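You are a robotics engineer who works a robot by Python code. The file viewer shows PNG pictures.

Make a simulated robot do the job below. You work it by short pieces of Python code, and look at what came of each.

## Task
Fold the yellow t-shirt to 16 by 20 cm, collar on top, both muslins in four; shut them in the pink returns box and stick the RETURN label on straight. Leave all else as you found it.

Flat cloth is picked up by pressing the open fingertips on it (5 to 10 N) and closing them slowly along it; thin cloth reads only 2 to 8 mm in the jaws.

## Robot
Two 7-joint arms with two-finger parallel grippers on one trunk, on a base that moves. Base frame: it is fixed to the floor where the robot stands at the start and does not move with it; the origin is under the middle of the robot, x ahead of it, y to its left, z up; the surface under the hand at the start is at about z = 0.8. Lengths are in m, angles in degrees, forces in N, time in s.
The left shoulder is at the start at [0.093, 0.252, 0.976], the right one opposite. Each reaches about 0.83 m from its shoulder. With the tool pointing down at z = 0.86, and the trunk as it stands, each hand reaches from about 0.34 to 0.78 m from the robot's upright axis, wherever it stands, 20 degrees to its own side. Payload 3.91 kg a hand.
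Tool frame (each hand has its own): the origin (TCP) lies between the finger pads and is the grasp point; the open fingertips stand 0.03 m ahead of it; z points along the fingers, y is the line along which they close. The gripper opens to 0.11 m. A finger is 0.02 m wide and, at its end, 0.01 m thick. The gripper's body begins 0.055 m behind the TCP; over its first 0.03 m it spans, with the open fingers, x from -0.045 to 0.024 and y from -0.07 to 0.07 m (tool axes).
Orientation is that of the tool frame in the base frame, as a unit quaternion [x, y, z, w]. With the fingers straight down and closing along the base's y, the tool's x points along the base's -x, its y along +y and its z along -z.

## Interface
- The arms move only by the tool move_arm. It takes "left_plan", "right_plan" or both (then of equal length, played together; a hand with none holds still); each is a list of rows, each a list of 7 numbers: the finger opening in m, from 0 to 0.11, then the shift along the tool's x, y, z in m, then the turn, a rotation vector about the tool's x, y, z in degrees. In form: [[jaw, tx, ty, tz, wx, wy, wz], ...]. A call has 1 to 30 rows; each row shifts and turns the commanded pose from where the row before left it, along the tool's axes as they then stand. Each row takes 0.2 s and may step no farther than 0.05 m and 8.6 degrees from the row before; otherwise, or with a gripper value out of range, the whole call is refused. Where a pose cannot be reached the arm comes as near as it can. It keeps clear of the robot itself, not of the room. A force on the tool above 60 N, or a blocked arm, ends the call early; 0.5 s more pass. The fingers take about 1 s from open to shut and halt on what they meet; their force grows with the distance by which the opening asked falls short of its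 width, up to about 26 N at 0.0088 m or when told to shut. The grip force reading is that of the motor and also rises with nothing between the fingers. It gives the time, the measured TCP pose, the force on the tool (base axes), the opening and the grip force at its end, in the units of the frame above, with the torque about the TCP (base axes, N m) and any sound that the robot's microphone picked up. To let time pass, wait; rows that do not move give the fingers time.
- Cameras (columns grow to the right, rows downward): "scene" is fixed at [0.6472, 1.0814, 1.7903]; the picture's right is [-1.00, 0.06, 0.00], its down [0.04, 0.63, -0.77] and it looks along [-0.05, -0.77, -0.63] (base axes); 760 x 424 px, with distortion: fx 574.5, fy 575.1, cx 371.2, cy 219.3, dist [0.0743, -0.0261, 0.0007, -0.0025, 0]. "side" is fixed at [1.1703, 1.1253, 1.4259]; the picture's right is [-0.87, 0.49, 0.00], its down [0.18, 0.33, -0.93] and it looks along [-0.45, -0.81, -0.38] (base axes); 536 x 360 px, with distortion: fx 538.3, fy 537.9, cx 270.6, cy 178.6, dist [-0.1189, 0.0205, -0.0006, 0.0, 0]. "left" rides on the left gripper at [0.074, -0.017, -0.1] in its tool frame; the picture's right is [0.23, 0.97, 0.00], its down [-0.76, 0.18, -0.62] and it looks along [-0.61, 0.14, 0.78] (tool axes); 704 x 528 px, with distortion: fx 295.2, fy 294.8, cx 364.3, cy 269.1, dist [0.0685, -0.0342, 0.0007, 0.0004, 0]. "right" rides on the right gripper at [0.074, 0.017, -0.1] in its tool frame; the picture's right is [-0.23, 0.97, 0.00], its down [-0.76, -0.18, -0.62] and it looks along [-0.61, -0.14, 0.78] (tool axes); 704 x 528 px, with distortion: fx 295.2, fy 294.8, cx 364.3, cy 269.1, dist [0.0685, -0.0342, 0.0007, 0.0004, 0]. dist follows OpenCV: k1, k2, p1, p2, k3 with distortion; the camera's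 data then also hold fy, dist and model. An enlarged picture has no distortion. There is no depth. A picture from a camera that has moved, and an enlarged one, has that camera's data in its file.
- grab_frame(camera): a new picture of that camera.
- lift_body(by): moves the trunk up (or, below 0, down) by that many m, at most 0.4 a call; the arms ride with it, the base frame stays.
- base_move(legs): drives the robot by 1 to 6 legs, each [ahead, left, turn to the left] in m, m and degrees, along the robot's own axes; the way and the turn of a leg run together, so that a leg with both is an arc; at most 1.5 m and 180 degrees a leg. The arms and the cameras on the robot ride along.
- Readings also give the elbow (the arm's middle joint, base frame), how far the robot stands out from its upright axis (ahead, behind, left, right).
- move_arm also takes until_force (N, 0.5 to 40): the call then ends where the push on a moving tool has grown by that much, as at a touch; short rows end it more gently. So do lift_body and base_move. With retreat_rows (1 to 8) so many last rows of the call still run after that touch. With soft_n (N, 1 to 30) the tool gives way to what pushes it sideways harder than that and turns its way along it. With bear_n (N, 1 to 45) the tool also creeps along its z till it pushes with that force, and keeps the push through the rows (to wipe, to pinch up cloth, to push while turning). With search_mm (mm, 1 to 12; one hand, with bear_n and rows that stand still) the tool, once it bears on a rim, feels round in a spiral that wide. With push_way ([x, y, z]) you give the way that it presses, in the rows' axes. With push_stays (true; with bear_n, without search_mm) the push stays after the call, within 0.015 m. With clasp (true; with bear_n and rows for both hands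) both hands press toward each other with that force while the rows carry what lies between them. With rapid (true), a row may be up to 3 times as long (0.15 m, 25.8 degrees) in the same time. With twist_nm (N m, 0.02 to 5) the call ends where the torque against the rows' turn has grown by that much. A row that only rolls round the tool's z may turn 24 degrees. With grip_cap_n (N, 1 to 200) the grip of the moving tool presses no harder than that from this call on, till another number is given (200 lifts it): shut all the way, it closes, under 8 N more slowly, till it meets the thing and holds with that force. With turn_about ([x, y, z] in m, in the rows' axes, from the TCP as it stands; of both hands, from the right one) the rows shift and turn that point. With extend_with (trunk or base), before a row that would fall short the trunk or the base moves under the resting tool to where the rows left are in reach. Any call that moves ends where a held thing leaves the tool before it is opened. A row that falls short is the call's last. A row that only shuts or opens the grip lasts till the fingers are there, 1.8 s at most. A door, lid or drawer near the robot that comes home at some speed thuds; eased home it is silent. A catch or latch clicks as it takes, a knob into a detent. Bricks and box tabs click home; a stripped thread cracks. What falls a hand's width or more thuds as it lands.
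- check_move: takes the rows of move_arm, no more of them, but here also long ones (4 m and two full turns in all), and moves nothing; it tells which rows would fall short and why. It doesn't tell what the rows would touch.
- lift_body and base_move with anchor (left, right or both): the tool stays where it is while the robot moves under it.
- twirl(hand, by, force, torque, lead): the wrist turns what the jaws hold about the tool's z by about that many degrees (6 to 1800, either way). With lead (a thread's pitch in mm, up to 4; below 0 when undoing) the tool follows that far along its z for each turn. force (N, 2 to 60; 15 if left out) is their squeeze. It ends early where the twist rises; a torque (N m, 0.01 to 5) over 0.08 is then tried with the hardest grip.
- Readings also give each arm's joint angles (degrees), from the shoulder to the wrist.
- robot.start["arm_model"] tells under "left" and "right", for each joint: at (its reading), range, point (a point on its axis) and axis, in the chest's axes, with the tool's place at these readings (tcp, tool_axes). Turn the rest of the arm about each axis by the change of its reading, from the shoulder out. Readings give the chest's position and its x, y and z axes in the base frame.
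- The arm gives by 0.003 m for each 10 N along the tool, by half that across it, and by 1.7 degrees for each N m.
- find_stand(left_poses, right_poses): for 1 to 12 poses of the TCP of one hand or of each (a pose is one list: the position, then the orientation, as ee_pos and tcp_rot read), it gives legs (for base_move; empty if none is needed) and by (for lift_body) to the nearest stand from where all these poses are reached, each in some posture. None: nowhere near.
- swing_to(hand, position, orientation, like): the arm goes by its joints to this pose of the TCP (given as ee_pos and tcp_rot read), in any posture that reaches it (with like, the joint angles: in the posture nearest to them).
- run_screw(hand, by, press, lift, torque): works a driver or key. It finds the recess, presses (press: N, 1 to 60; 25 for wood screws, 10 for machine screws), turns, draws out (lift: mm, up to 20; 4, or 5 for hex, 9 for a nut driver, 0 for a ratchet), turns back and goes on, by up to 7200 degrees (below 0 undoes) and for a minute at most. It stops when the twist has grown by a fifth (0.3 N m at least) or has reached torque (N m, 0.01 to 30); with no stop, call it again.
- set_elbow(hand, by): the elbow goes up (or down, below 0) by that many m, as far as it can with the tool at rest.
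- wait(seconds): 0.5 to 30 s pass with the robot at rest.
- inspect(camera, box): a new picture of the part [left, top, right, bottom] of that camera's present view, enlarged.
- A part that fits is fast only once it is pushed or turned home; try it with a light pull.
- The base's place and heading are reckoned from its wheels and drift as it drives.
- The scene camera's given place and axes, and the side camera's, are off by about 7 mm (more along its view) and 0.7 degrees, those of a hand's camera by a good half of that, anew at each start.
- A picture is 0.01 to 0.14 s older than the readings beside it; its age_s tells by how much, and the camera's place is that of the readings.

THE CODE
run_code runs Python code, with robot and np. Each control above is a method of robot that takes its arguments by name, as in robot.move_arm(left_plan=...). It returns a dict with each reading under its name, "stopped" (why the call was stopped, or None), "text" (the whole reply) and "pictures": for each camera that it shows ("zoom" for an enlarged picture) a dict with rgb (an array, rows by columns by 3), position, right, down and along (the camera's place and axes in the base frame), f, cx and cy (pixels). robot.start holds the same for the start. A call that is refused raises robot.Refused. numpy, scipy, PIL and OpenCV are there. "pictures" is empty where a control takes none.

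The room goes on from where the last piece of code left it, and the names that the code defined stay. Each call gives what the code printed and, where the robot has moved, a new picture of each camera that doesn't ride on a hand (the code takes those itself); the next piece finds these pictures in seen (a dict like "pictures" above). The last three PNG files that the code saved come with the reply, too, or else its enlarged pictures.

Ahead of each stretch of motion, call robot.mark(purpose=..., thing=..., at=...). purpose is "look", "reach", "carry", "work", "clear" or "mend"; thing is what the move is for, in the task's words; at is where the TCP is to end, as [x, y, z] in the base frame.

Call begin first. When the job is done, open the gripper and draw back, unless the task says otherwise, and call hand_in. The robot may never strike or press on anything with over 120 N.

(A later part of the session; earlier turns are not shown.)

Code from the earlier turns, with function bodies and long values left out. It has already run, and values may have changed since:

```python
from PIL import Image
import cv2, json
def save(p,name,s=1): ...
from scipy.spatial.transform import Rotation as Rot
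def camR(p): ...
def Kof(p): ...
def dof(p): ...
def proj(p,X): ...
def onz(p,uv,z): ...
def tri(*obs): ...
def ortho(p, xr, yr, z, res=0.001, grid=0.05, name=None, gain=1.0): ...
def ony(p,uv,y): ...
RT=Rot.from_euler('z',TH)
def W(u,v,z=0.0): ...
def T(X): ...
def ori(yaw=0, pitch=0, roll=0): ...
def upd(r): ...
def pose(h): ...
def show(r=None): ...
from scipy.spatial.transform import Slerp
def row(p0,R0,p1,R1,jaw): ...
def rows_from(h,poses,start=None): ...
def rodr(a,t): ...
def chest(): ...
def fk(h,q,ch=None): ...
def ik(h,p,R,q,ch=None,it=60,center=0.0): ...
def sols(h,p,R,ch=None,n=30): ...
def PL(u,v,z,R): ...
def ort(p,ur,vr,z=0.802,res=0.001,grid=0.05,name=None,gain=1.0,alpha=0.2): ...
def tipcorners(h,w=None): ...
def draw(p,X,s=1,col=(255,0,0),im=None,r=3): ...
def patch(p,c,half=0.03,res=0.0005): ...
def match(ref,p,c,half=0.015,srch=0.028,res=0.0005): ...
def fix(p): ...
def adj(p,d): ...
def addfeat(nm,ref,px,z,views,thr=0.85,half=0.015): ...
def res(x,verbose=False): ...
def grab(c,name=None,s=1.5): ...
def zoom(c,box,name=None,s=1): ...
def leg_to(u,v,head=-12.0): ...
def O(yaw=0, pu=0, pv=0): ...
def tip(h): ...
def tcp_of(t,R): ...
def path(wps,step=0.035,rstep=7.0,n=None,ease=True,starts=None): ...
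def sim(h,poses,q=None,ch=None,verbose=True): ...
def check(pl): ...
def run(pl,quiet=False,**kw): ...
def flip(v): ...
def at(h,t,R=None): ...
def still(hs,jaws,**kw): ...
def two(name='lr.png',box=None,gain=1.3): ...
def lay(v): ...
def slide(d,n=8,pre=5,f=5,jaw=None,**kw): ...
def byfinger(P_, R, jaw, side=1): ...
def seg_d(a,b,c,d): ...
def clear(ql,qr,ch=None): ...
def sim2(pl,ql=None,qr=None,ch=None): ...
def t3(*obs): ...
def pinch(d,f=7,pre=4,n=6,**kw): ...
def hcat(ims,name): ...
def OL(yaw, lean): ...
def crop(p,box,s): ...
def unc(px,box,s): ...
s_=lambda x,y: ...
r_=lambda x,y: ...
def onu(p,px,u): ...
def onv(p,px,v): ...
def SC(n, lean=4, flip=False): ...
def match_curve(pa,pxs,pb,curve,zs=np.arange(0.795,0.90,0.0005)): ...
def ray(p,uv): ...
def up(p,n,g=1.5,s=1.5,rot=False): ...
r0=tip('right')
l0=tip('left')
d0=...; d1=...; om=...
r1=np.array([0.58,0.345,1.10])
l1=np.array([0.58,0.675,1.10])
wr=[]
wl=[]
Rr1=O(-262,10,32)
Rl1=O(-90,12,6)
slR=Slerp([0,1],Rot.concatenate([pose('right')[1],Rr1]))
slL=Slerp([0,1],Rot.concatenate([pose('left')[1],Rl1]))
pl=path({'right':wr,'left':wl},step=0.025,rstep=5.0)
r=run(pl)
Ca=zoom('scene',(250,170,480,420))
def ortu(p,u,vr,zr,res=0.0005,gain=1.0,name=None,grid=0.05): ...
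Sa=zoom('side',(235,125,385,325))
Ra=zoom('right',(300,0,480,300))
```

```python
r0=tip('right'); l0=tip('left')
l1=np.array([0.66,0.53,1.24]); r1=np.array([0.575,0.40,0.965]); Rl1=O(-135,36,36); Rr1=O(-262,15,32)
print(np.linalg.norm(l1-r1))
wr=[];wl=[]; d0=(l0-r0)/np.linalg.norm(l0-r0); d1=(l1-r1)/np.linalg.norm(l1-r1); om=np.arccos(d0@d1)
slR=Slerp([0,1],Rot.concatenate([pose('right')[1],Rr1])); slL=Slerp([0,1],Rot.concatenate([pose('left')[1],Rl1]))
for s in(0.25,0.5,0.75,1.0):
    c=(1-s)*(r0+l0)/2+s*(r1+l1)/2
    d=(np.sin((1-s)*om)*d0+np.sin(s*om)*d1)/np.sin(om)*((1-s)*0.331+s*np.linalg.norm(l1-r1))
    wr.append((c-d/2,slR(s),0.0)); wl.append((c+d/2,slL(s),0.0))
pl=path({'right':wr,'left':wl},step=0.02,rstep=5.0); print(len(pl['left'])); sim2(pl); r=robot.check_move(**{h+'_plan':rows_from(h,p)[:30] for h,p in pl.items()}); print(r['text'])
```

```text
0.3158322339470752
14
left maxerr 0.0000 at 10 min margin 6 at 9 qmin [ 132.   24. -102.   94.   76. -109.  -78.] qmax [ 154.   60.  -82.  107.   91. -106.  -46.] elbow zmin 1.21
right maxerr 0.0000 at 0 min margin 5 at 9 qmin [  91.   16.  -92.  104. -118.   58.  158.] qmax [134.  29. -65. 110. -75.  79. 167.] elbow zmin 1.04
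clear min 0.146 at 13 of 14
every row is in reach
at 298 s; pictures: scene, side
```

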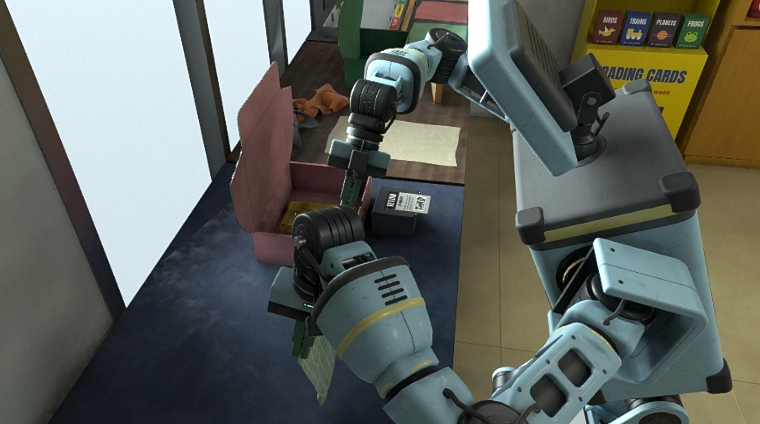

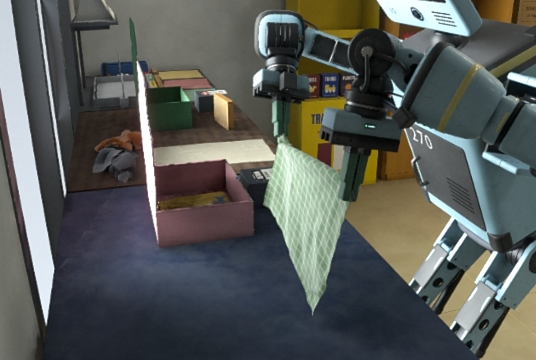

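```python
Rr1=O(-235,22,32); Rl1=O(-135,38,32); wr=[];wl=[]
slR=Slerp([0,1],Rot.concatenate([pose('right')[1],Rr1])); slL=Slerp([0,1],Rot.concatenate([pose('left')[1],Rl1]))
for s in(0.25,0.5,0.75,1.0):
    c=(1-s)*(r0+l0)/2+s*(r1+l1)/2
    d=(np.sin((1-s)*om)*d0+np.sin(s*om)*d1)/np.sin(om)*((1-s)*0.331+s*np.linalg.norm(l1-r1))
    wr.append((c-d/2,slR(s),0.0)); wl.append((c+d/2,slL(s),0.0))
pl=path({'right':wr,'left':wl},step=0.02,rstep=5.0); sim2(pl)
robot.mark(purpose='mend',thing='green muslin (hang it from one corner)',at=at('left',l1,Rl1))
r=run(pl)
Sa=zoom('side',(170,40,440,330)); up(Sa,'a.png',1.1,2.2); L,R=two()
```

```text
left maxerr 0.0000 at 10 min margin 7 at 8 qmin [ 132.   27.  -99.   96.   75. -108.  -77.] qmax [ 153.   60.  -82.  107.   90. -106.  -46.] elbow zmin 1.21
right maxerr 0.0000 at 13 min margin 14 at 0 qmin [  95.   19.  -91.  104. -124.   59.  143.] qmax [134.  30. -72. 113. -75.  74. 158.] elbow zmin 1.05
clear min 0.163 at 13 of 14
>> ["left joints allow a turn about the tool's z of: [90.0, -250.0]", "right joints allow a turn about the tool's z of: [70.0, -360.0]"]
t 301.6 stopped None base [0.1508, 0.2942, -11.5]
  left tcp(uvz) [0.6419 0.5152 1.2598] tip [0.6596 0.5299 1.2405] zax [ 0.59  0.49 -0.64] yax [ 0.68 -0.73  0.07] F [1.4 0.2 1.2] jaw 0.0018 25.9 q [153, 27, -99, 96, 75, -107, -77]
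  right tcp(uvz) [0.5649 0.3847 0.9883] tip [0.5756 0.4004 0.9651] zax [ 0.36  0.52 -0.77] yax [-0.7  -0.4  -0.59] F [-0.4 -0.3  0.3] jaw 0.0018 25.7 q [126, 19, -105, 111, -114, 46, 160]
at 304 s; pictures: scene, side, a.png, lr.png
```

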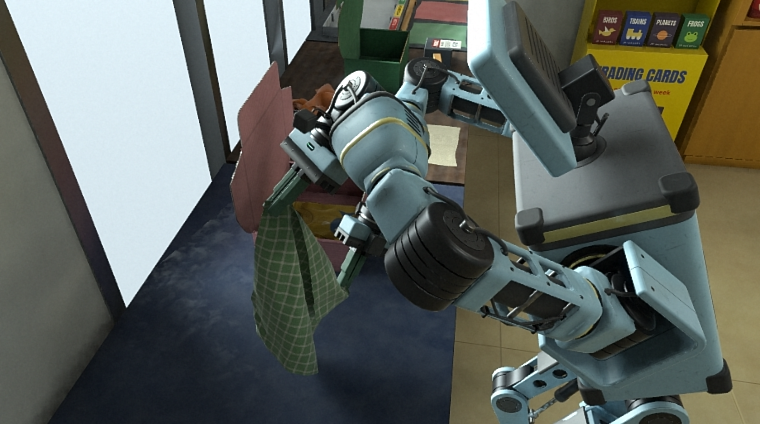

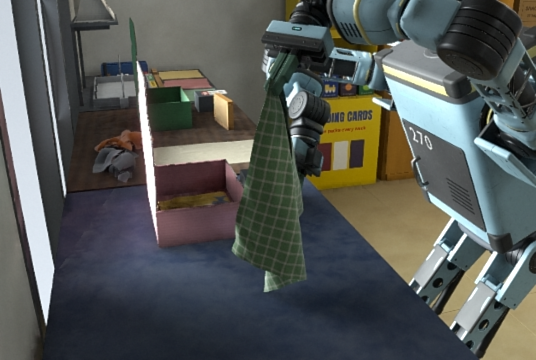

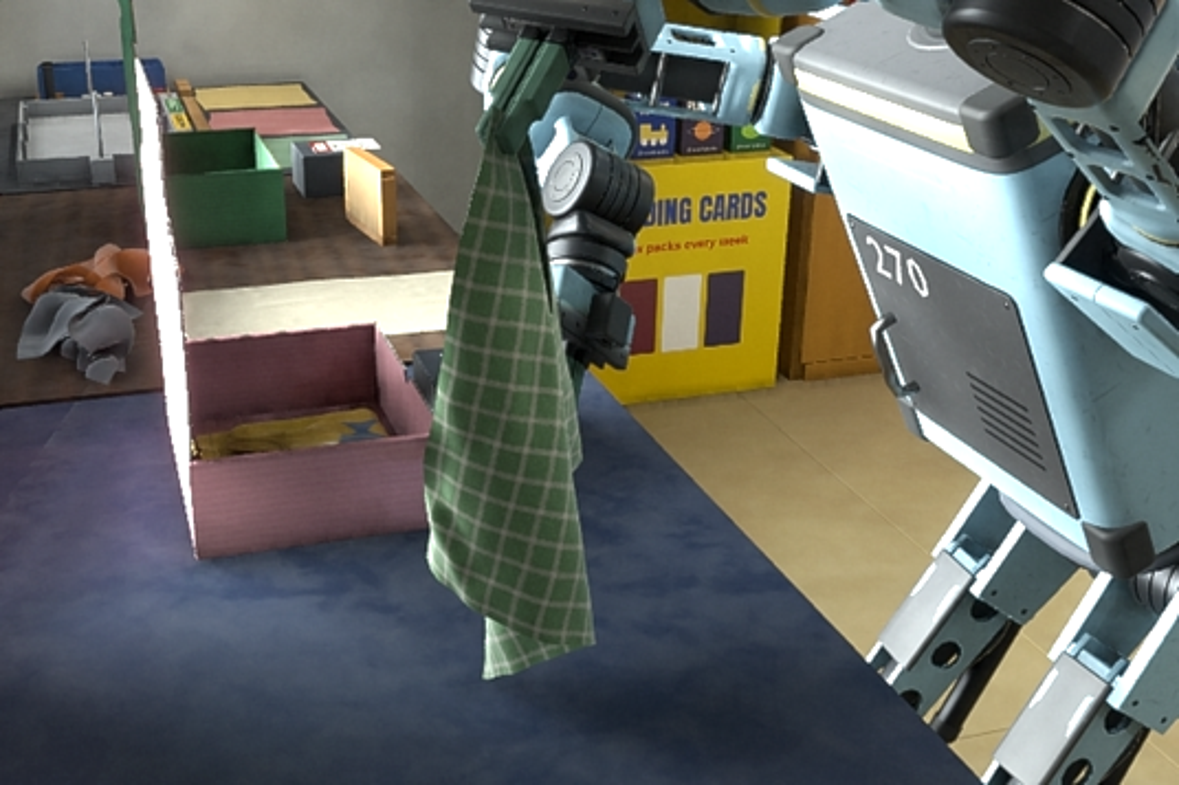

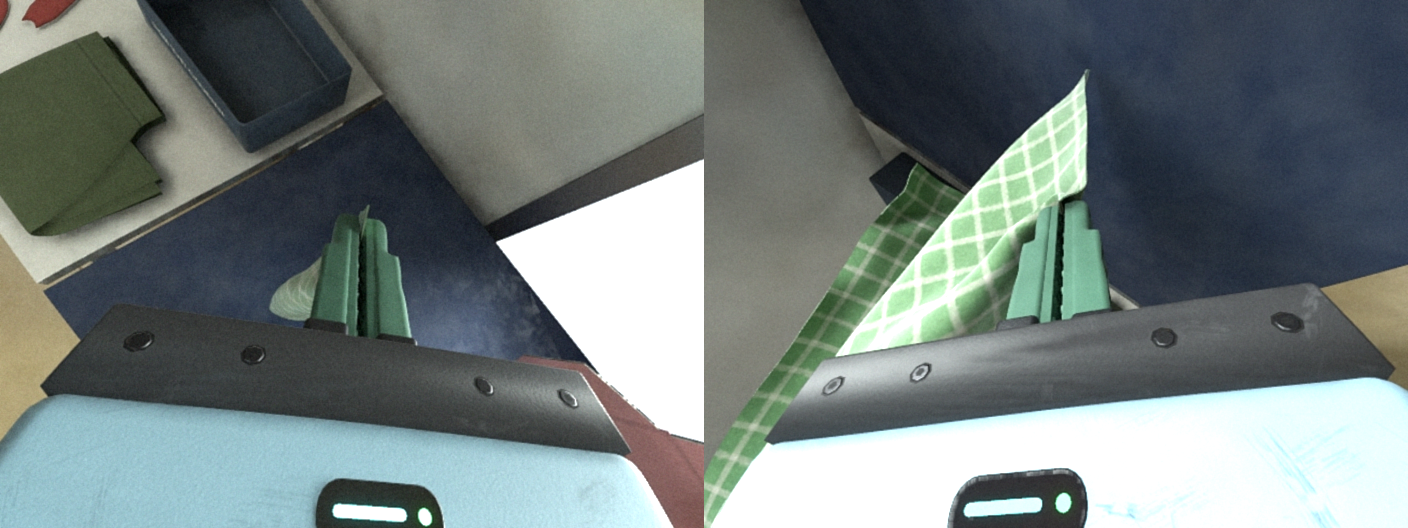

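```python
Ca=zoom('scene',(230,190,380,390)); up(Ca,'a.png',1.6,2.0); Ra=zoom('right',(100,40,480,380)); up(Ra,'b.png',1.0);
```

```text
at 305 s; pictures: a.png, b.png
```

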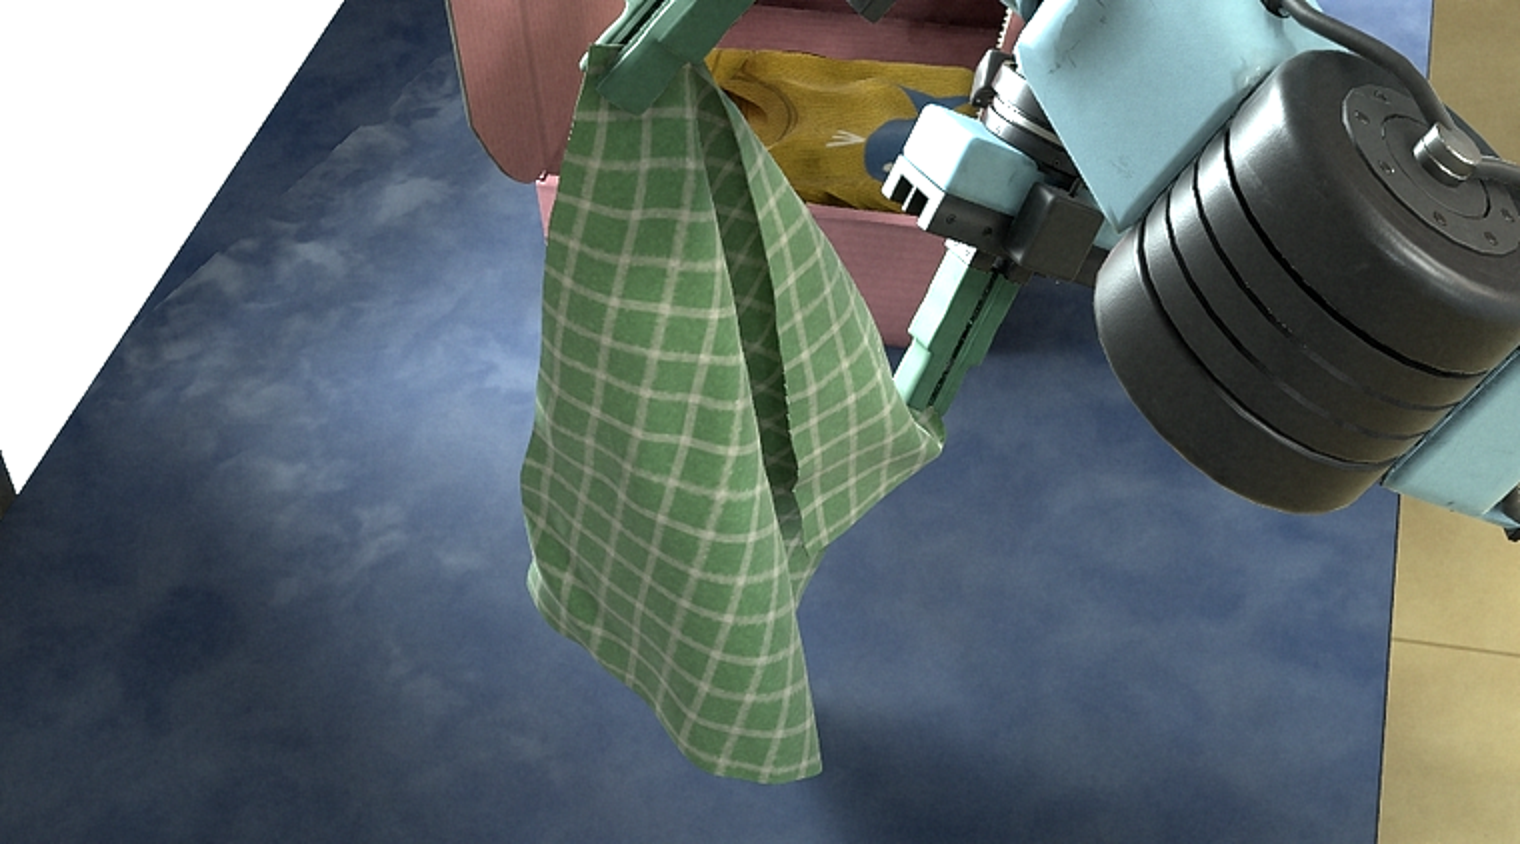

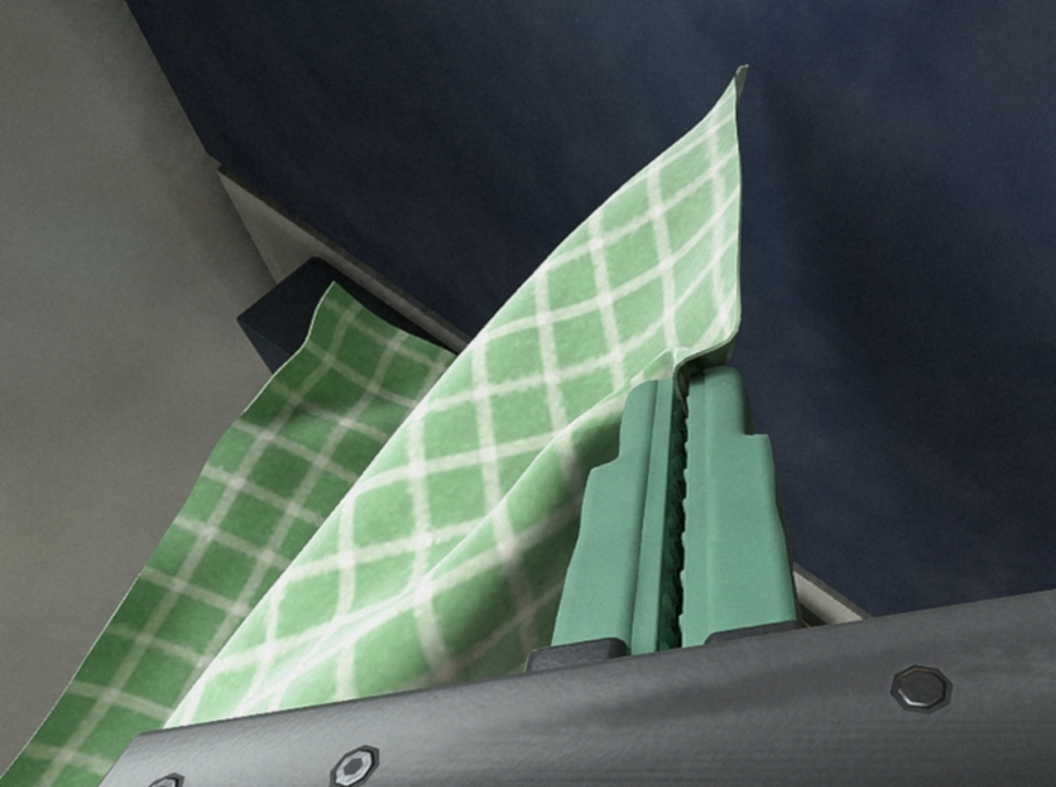

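```python
g=(0.545,0.355,0.975); Rr=O(-130,36,42)
pl=path({'right':[((0.57,0.392,0.972),O(-232,22,32),0.03),((0.55,0.365,0.985),O(-200,27,35),0.035),(g,Rr,0.035)]},step=0.02,rstep=7.5)
print(len(pl['right'])); sim('right',pl['right'])
robot.mark(purpose='mend',thing='green muslin (re-grip at a true corner)',at=at('right',g,Rr))
r=run(pl)
Ca=zoom('scene',(210,190,380,420)); Sa=zoom('side',(190,60,380,330)); hcat([up(Sa,None,1.3,2.2)[:,250:950],up(Ca,None,1.6,1.85)[:785,350:1050]],'a.png'); Ra=grab('right','b.png')
```

```text
17
right maxerr 0.0000 at 4 min margin 13 at 16 qmin [  97.   22.  -94.  113. -146.   56.   54.] qmax [ 117.   33.  -80.  131. -116.   67.  153.] elbow zmin 1.06
>> ["right joints allow a turn about the tool's z of: [180.0, -280.0]"]
t 308.7 stopped None base [0.1508, 0.2941, -11.5]
  left tcp(uvz) [0.6423 0.5153 1.2592] tip [0.6599 0.53   1.2398] zax [ 0.59  0.49 -0.65] yax [ 0.68 -0.73  0.07] F [1.5 0.2 1.1] jaw 0.0018 25.7 q [152, 27, -100, 97, 74, -106, -76]
  right tcp(uvz) [0.5296 0.3359 0.992 ] tip [0.5457 0.3545 0.9749] zax [ 0.53  0.62 -0.57] yax [ 0.76 -0.65  0.01] F [0.  0.3 0.6] jaw 0.0343 0.1 q [128, 29, -116, 130, -156, 46, 88]
at 309 s; pictures: scene, side, a.png, b.png
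```

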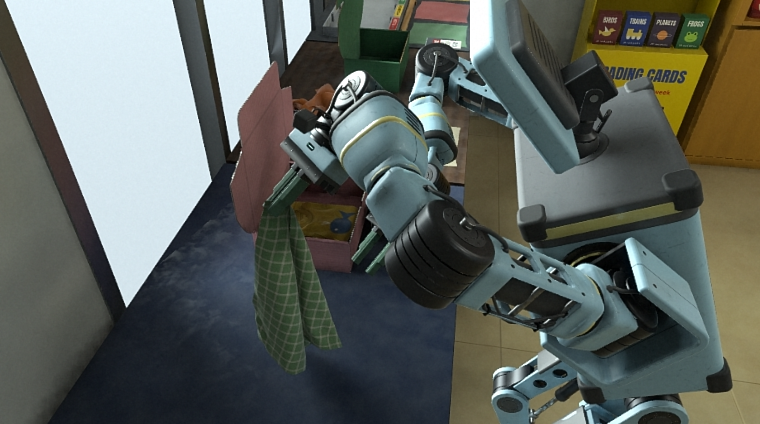

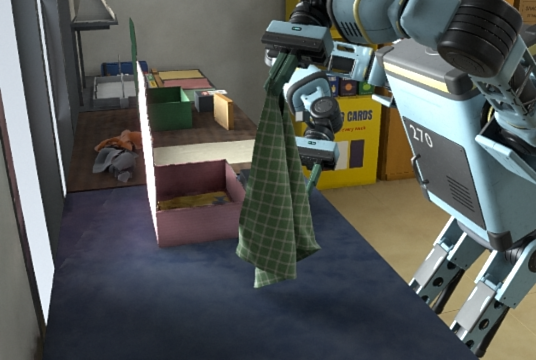

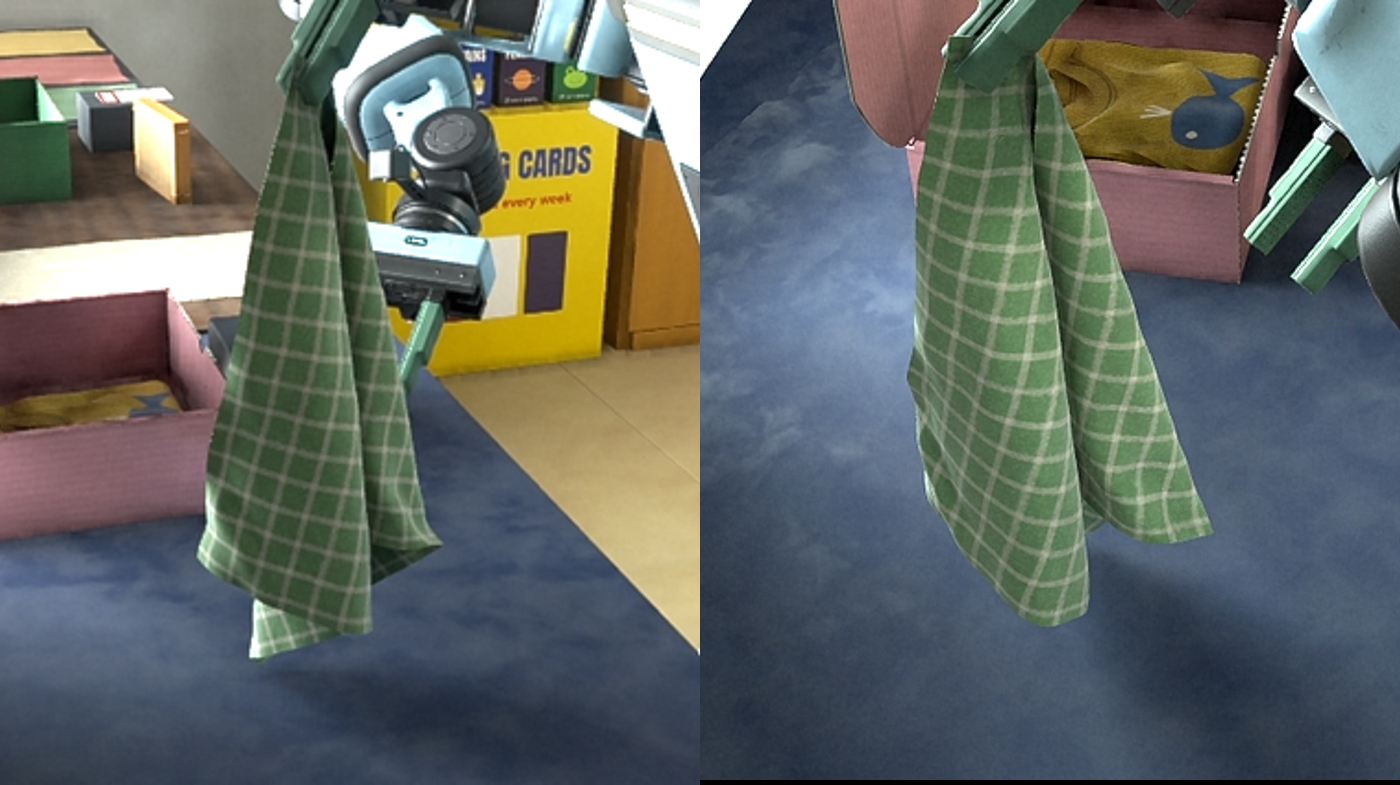

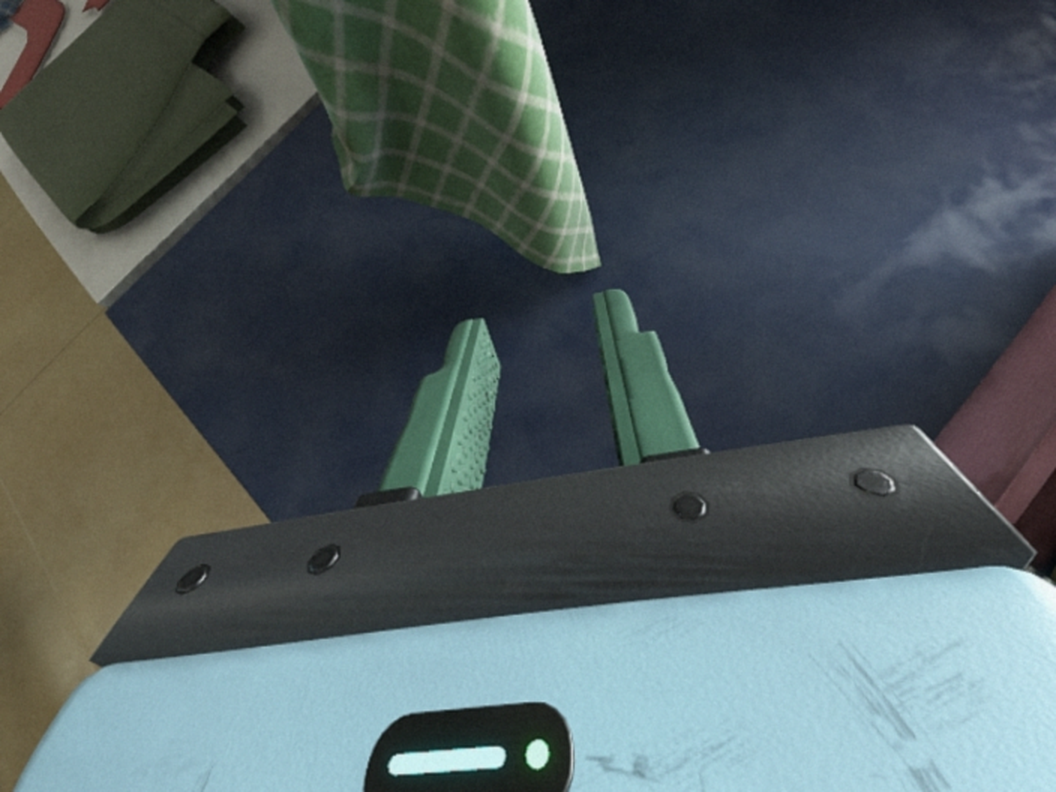

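```python
Cb=zoom('scene',(295,295,365,365)); Sb=zoom('side',(280,200,335,270)); Rb=zoom('right',(170,0,350,150))
up(Cb,'a.png',1.9,1.5); up(Sb,'b.png',1.7,2.0); up(Rb,'c.png',1.5,1.5);
```

```text
at 309 s; pictures: a.png, b.png, c.png
```

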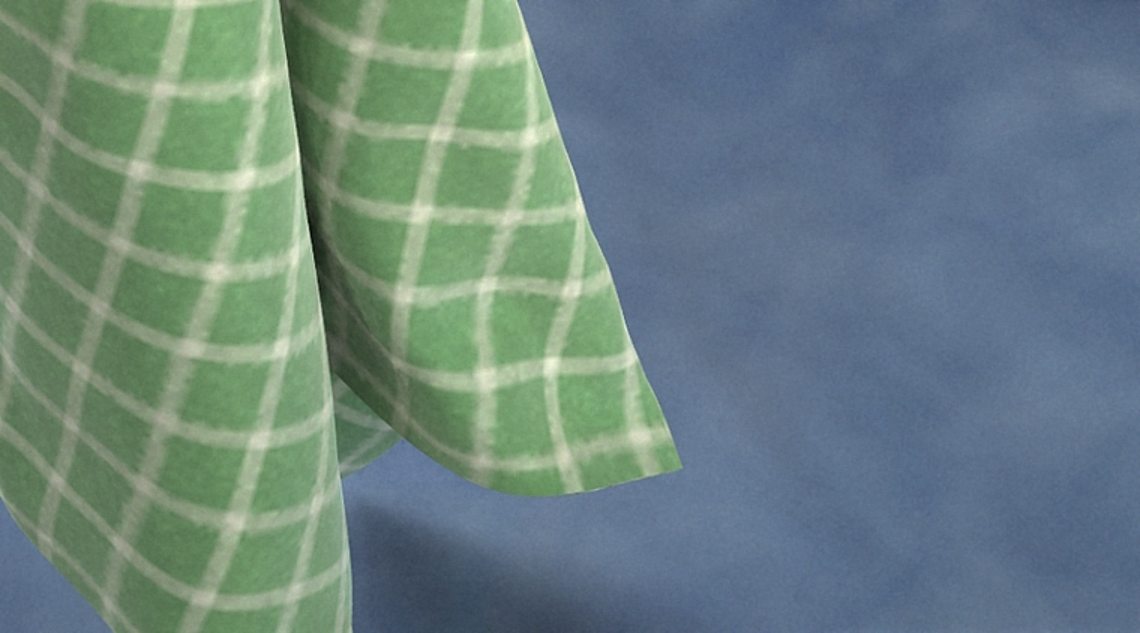

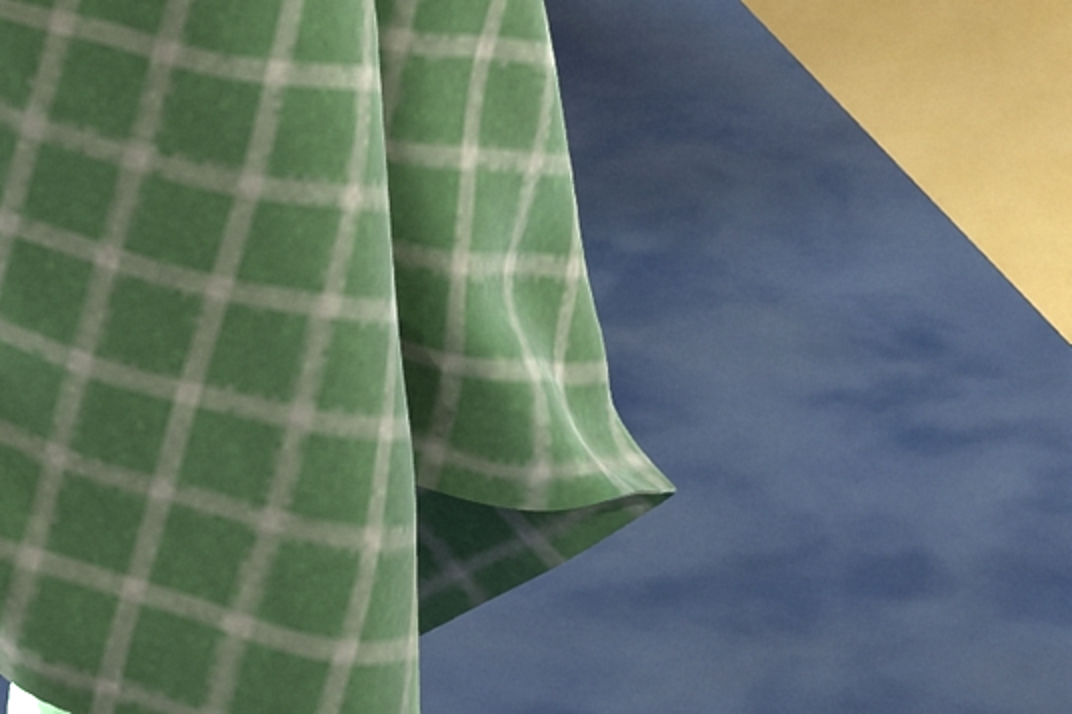

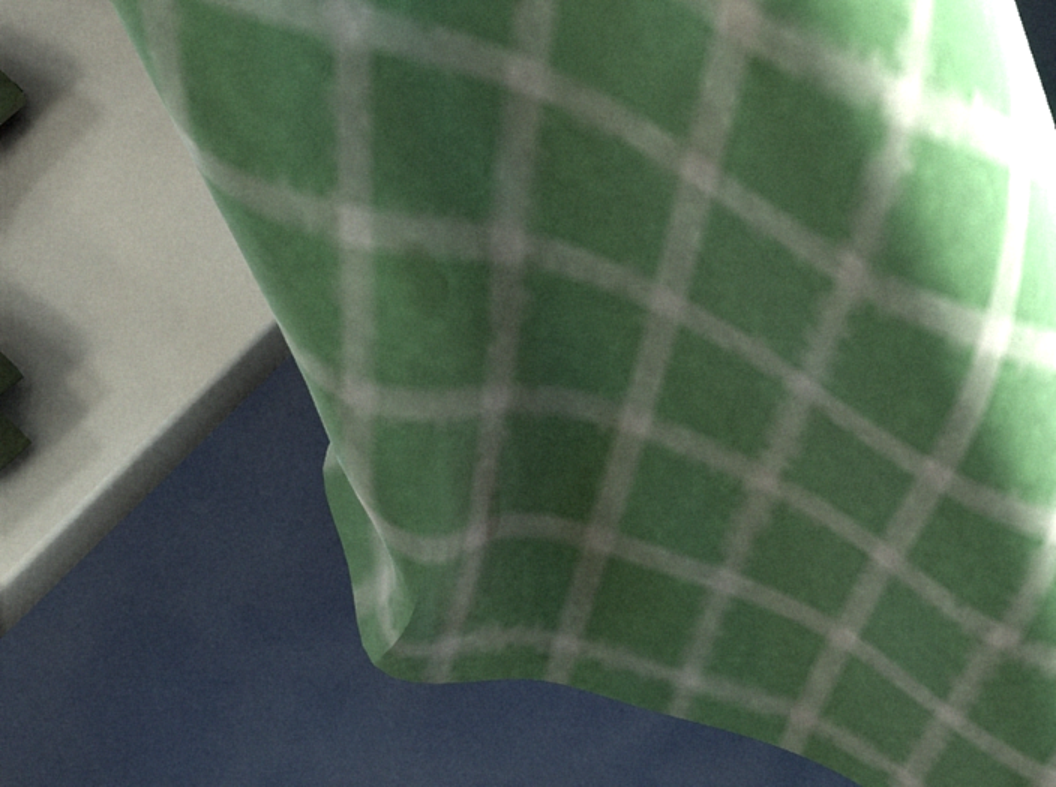

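```python
Cb=zoom('scene',(235,270,315,380)); Sb=zoom('side',(222,200,300,295)); Lb=zoom('left',(230,170,430,330))
up(Cb,'a.png',1.9,1.8); up(Sb,'b.png',1.5,2.2); up(Lb,'c.png',1.7,1.2);
```

```text
at 309 s; pictures: a.png, b.png, c.png
```

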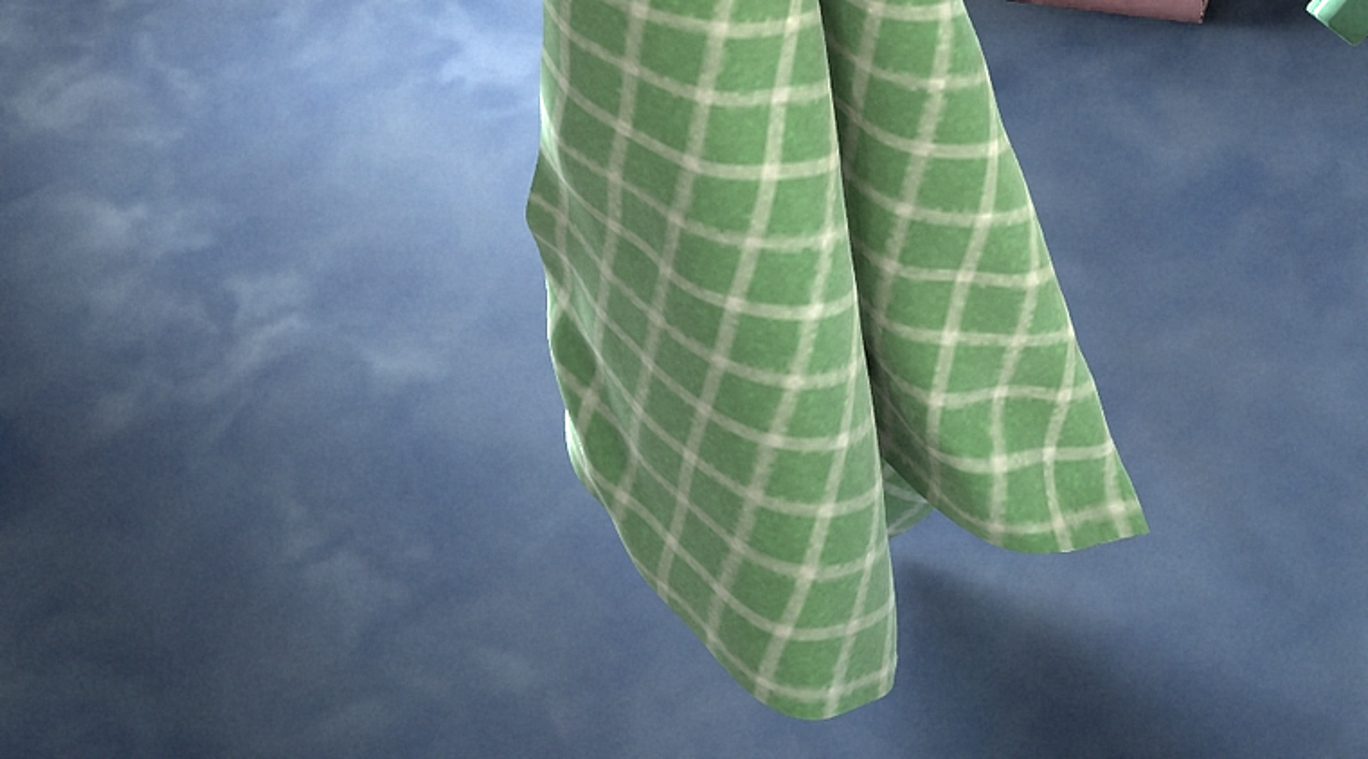

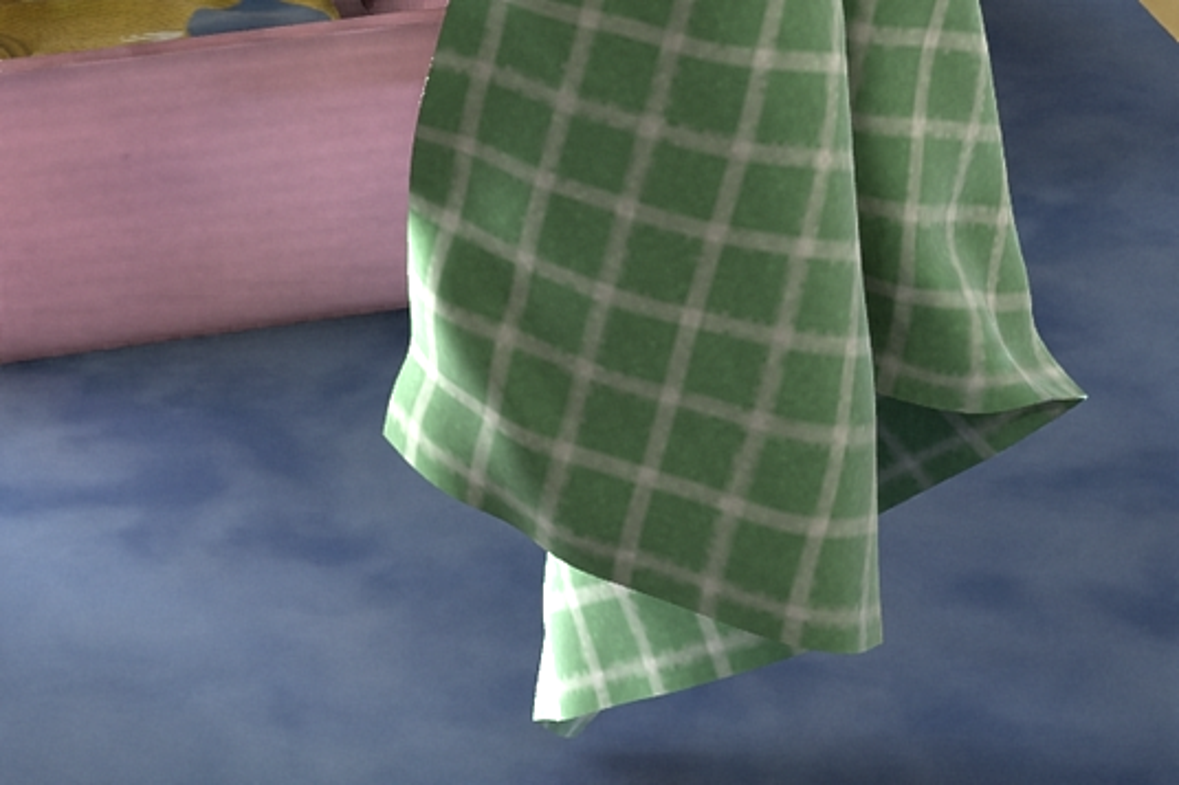

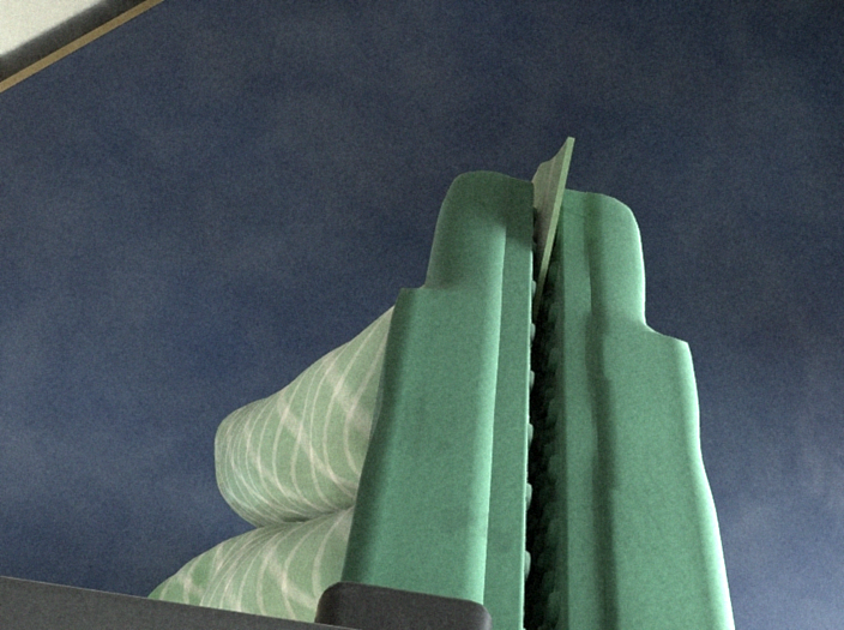

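```python
prs=[((570,462),(385,435)),((622,503),(480,480)),((668,583),(548,520)),((713,630),(628,563)),((768,688),(710,587)),((835,697),(797,617)),((893,690),(882,643))]
Q=np.array([t3((Cb,(a[0]/1.8,a[1]/1.8)),(Sb,(b[0]/2.2,b[1]/2.2))) for a,b in prs])
print(np.linalg.norm(Q[0]-tip('left')))
```

```text
[0.719  0.5248 0.9416] [0.0074, 0.0074]
[0.7017 0.5323 0.9336] [0.0048, 0.0048]
[0.6873 0.547  0.9265] [0.0086, 0.0086]
[0.6726 0.5556 0.9189] [0.0075, 0.0075]
[0.6558 0.5666 0.9149] [0.0094, 0.0094]
[0.6375 0.5628 0.9046] [0.0057, 0.0057]
[0.6205 0.5583 0.8966] [0.0001, 0.0001]
0.30408856963271436
at 309 s; pictures: none, as the robot has not moved
```

```python
l1=(0.66,0.50,1.245); Rl1=O(-212,47,-14); g=(0.575,0.345,0.985); Rr=O(-116,26,54)
pl=path({'left':[(l1,Rl1,0.0)],'right':[(g,Rr,0.035)]},step=0.02,rstep=6)
print(len(pl['left'])); sim2(pl); r=robot.check_move(**{h+'_plan':rows_from(h,p)[:30] for h,p in pl.items()}); print(r['text'])
```

```text
14
left maxerr 0.0000 at 4 min margin 9 at 0 qmin [ 135.   28.  -99.   98.   68. -106. -148.] qmax [152.  47. -74. 110.  78. -81. -78.] elbow zmin 1.25
right maxerr 0.0000 at 4 min margin 13 at 0 qmin [  85.   33. -104.  121. -151.   46.   18.] qmax [ 117.   38.  -68.  130. -124.   52.   73.] elbow zmin 1.03
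clear min 0.195 at 5 of 14
every row is in reach
at 309 s; pictures: scene, side
```

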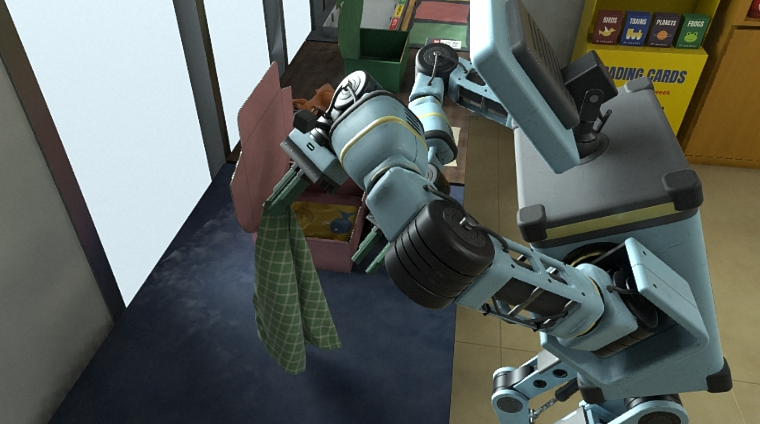

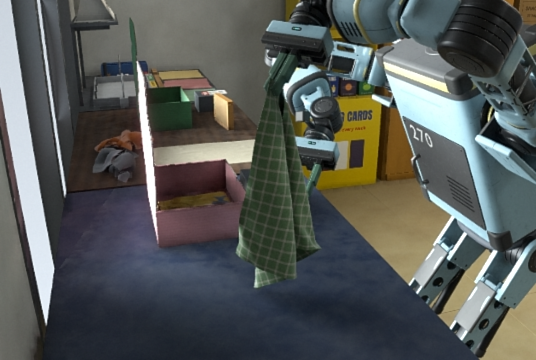

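```python
robot.mark(purpose='work',thing='green muslin (present its corner)',at=at('left',l1,Rl1))
r=run(pl)
Ca=zoom('scene',(210,190,380,420)); Sa=zoom('side',(190,60,380,330)); hcat([up(Sa,None,1.3,2.2)[:,250:950],up(Ca,None,1.6,1.85)[:785,350:1050]],'a.png'); Ra=grab('right','b.png')
```

```text
>> ["left joints allow a turn about the tool's z of: [20.0, -320.0]", "right joints allow a turn about the tool's z of: [200.0, -250.0]"]
t 312.3 stopped None base [0.1508, 0.2942, -11.5]
  left tcp(uvz) [0.6387 0.507  1.2654] tip [0.6604 0.5006 1.2458] zax [ 0.73 -0.21 -0.65] yax [-0.44 -0.88 -0.2 ] F [0.8 0.1 0.7] jaw 0.0018 26.3 q [147, 48, -90, 108, 83, -72, -147]
  right tcp(uvz) [0.5622 0.3218 1.0009] tip [0.5735 0.3451 0.9857] zax [ 0.38  0.78 -0.51] yax [ 0.9  -0.44 -0.01] F [-0.1  0.2  0.2] jaw 0.0343 0.1 q [123, 38, -112, 122, -143, 22, 59]
at 313 s; pictures: scene, side, a.png, b.png
```

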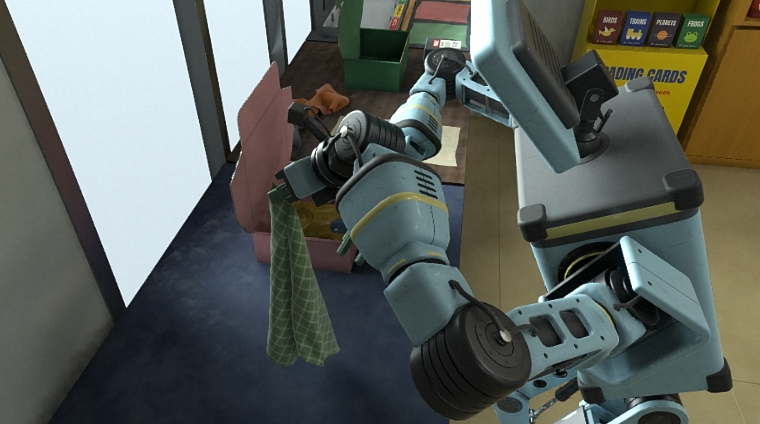

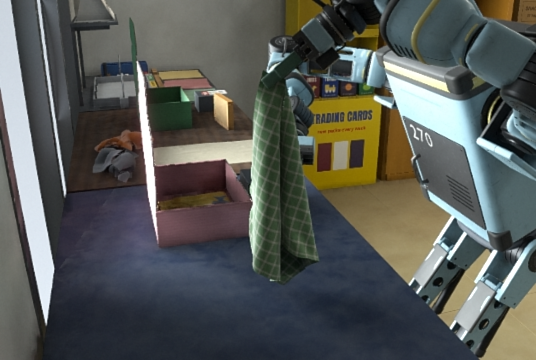

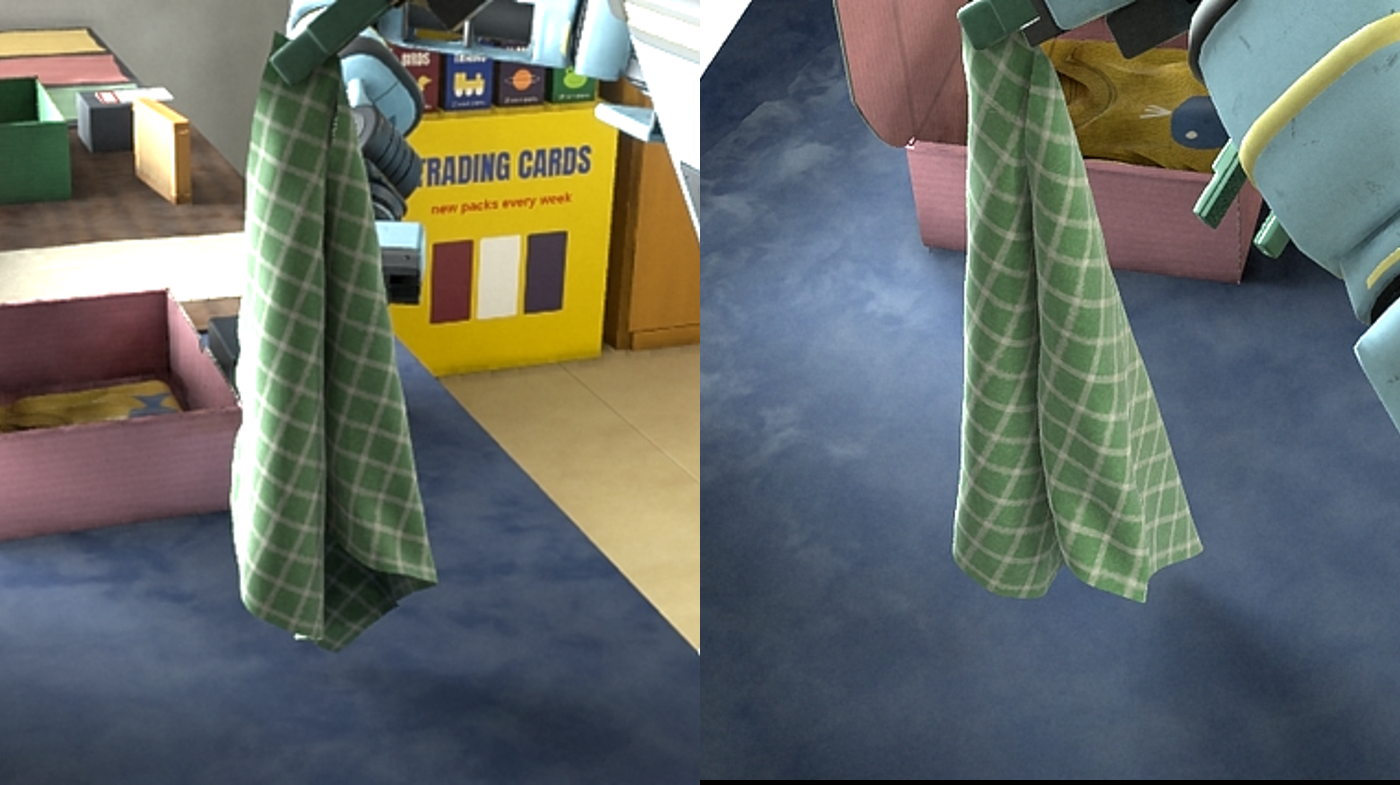

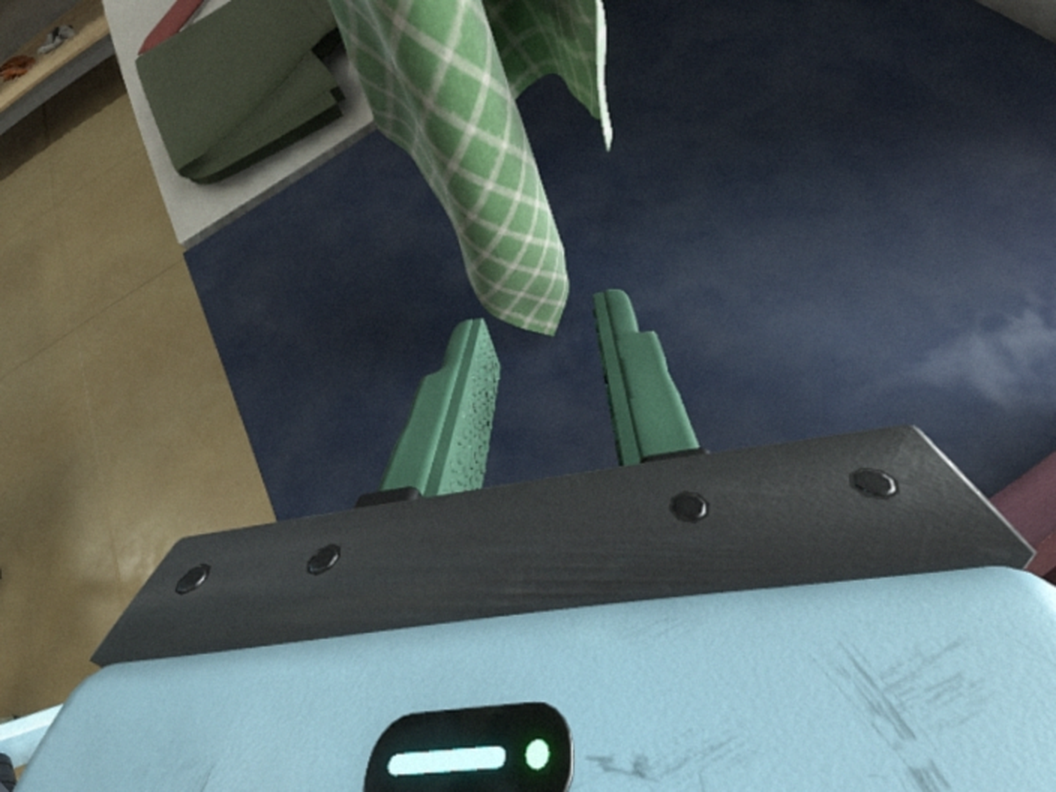

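```python
Rb=zoom('right',(300,0,460,130)); up(Rb,'a.png',1.2)
for z in(0.93,0.94,0.95): print(T(onz(Ra,(608/1.5,150/1.5),z)).round(4), T(onz(Ra,(553/1.5,335/1.5),z-0.12)).round(4))
print(T(np.array(Ra['position'])))
Lb=zoom('left',(200,120,560,400)); up(Lb,'b.png',1.5);
```

```text
[0.6678 0.4467 0.93  ] [0.6018 0.4421 0.81  ]
[0.6617 0.4369 0.94  ] [0.6003 0.4364 0.82  ]
[0.6557 0.4271 0.95  ] [0.5989 0.4307 0.83  ]
[0.55768834 0.26918941 1.11150154]
at 313 s; pictures: a.png, b.png
```

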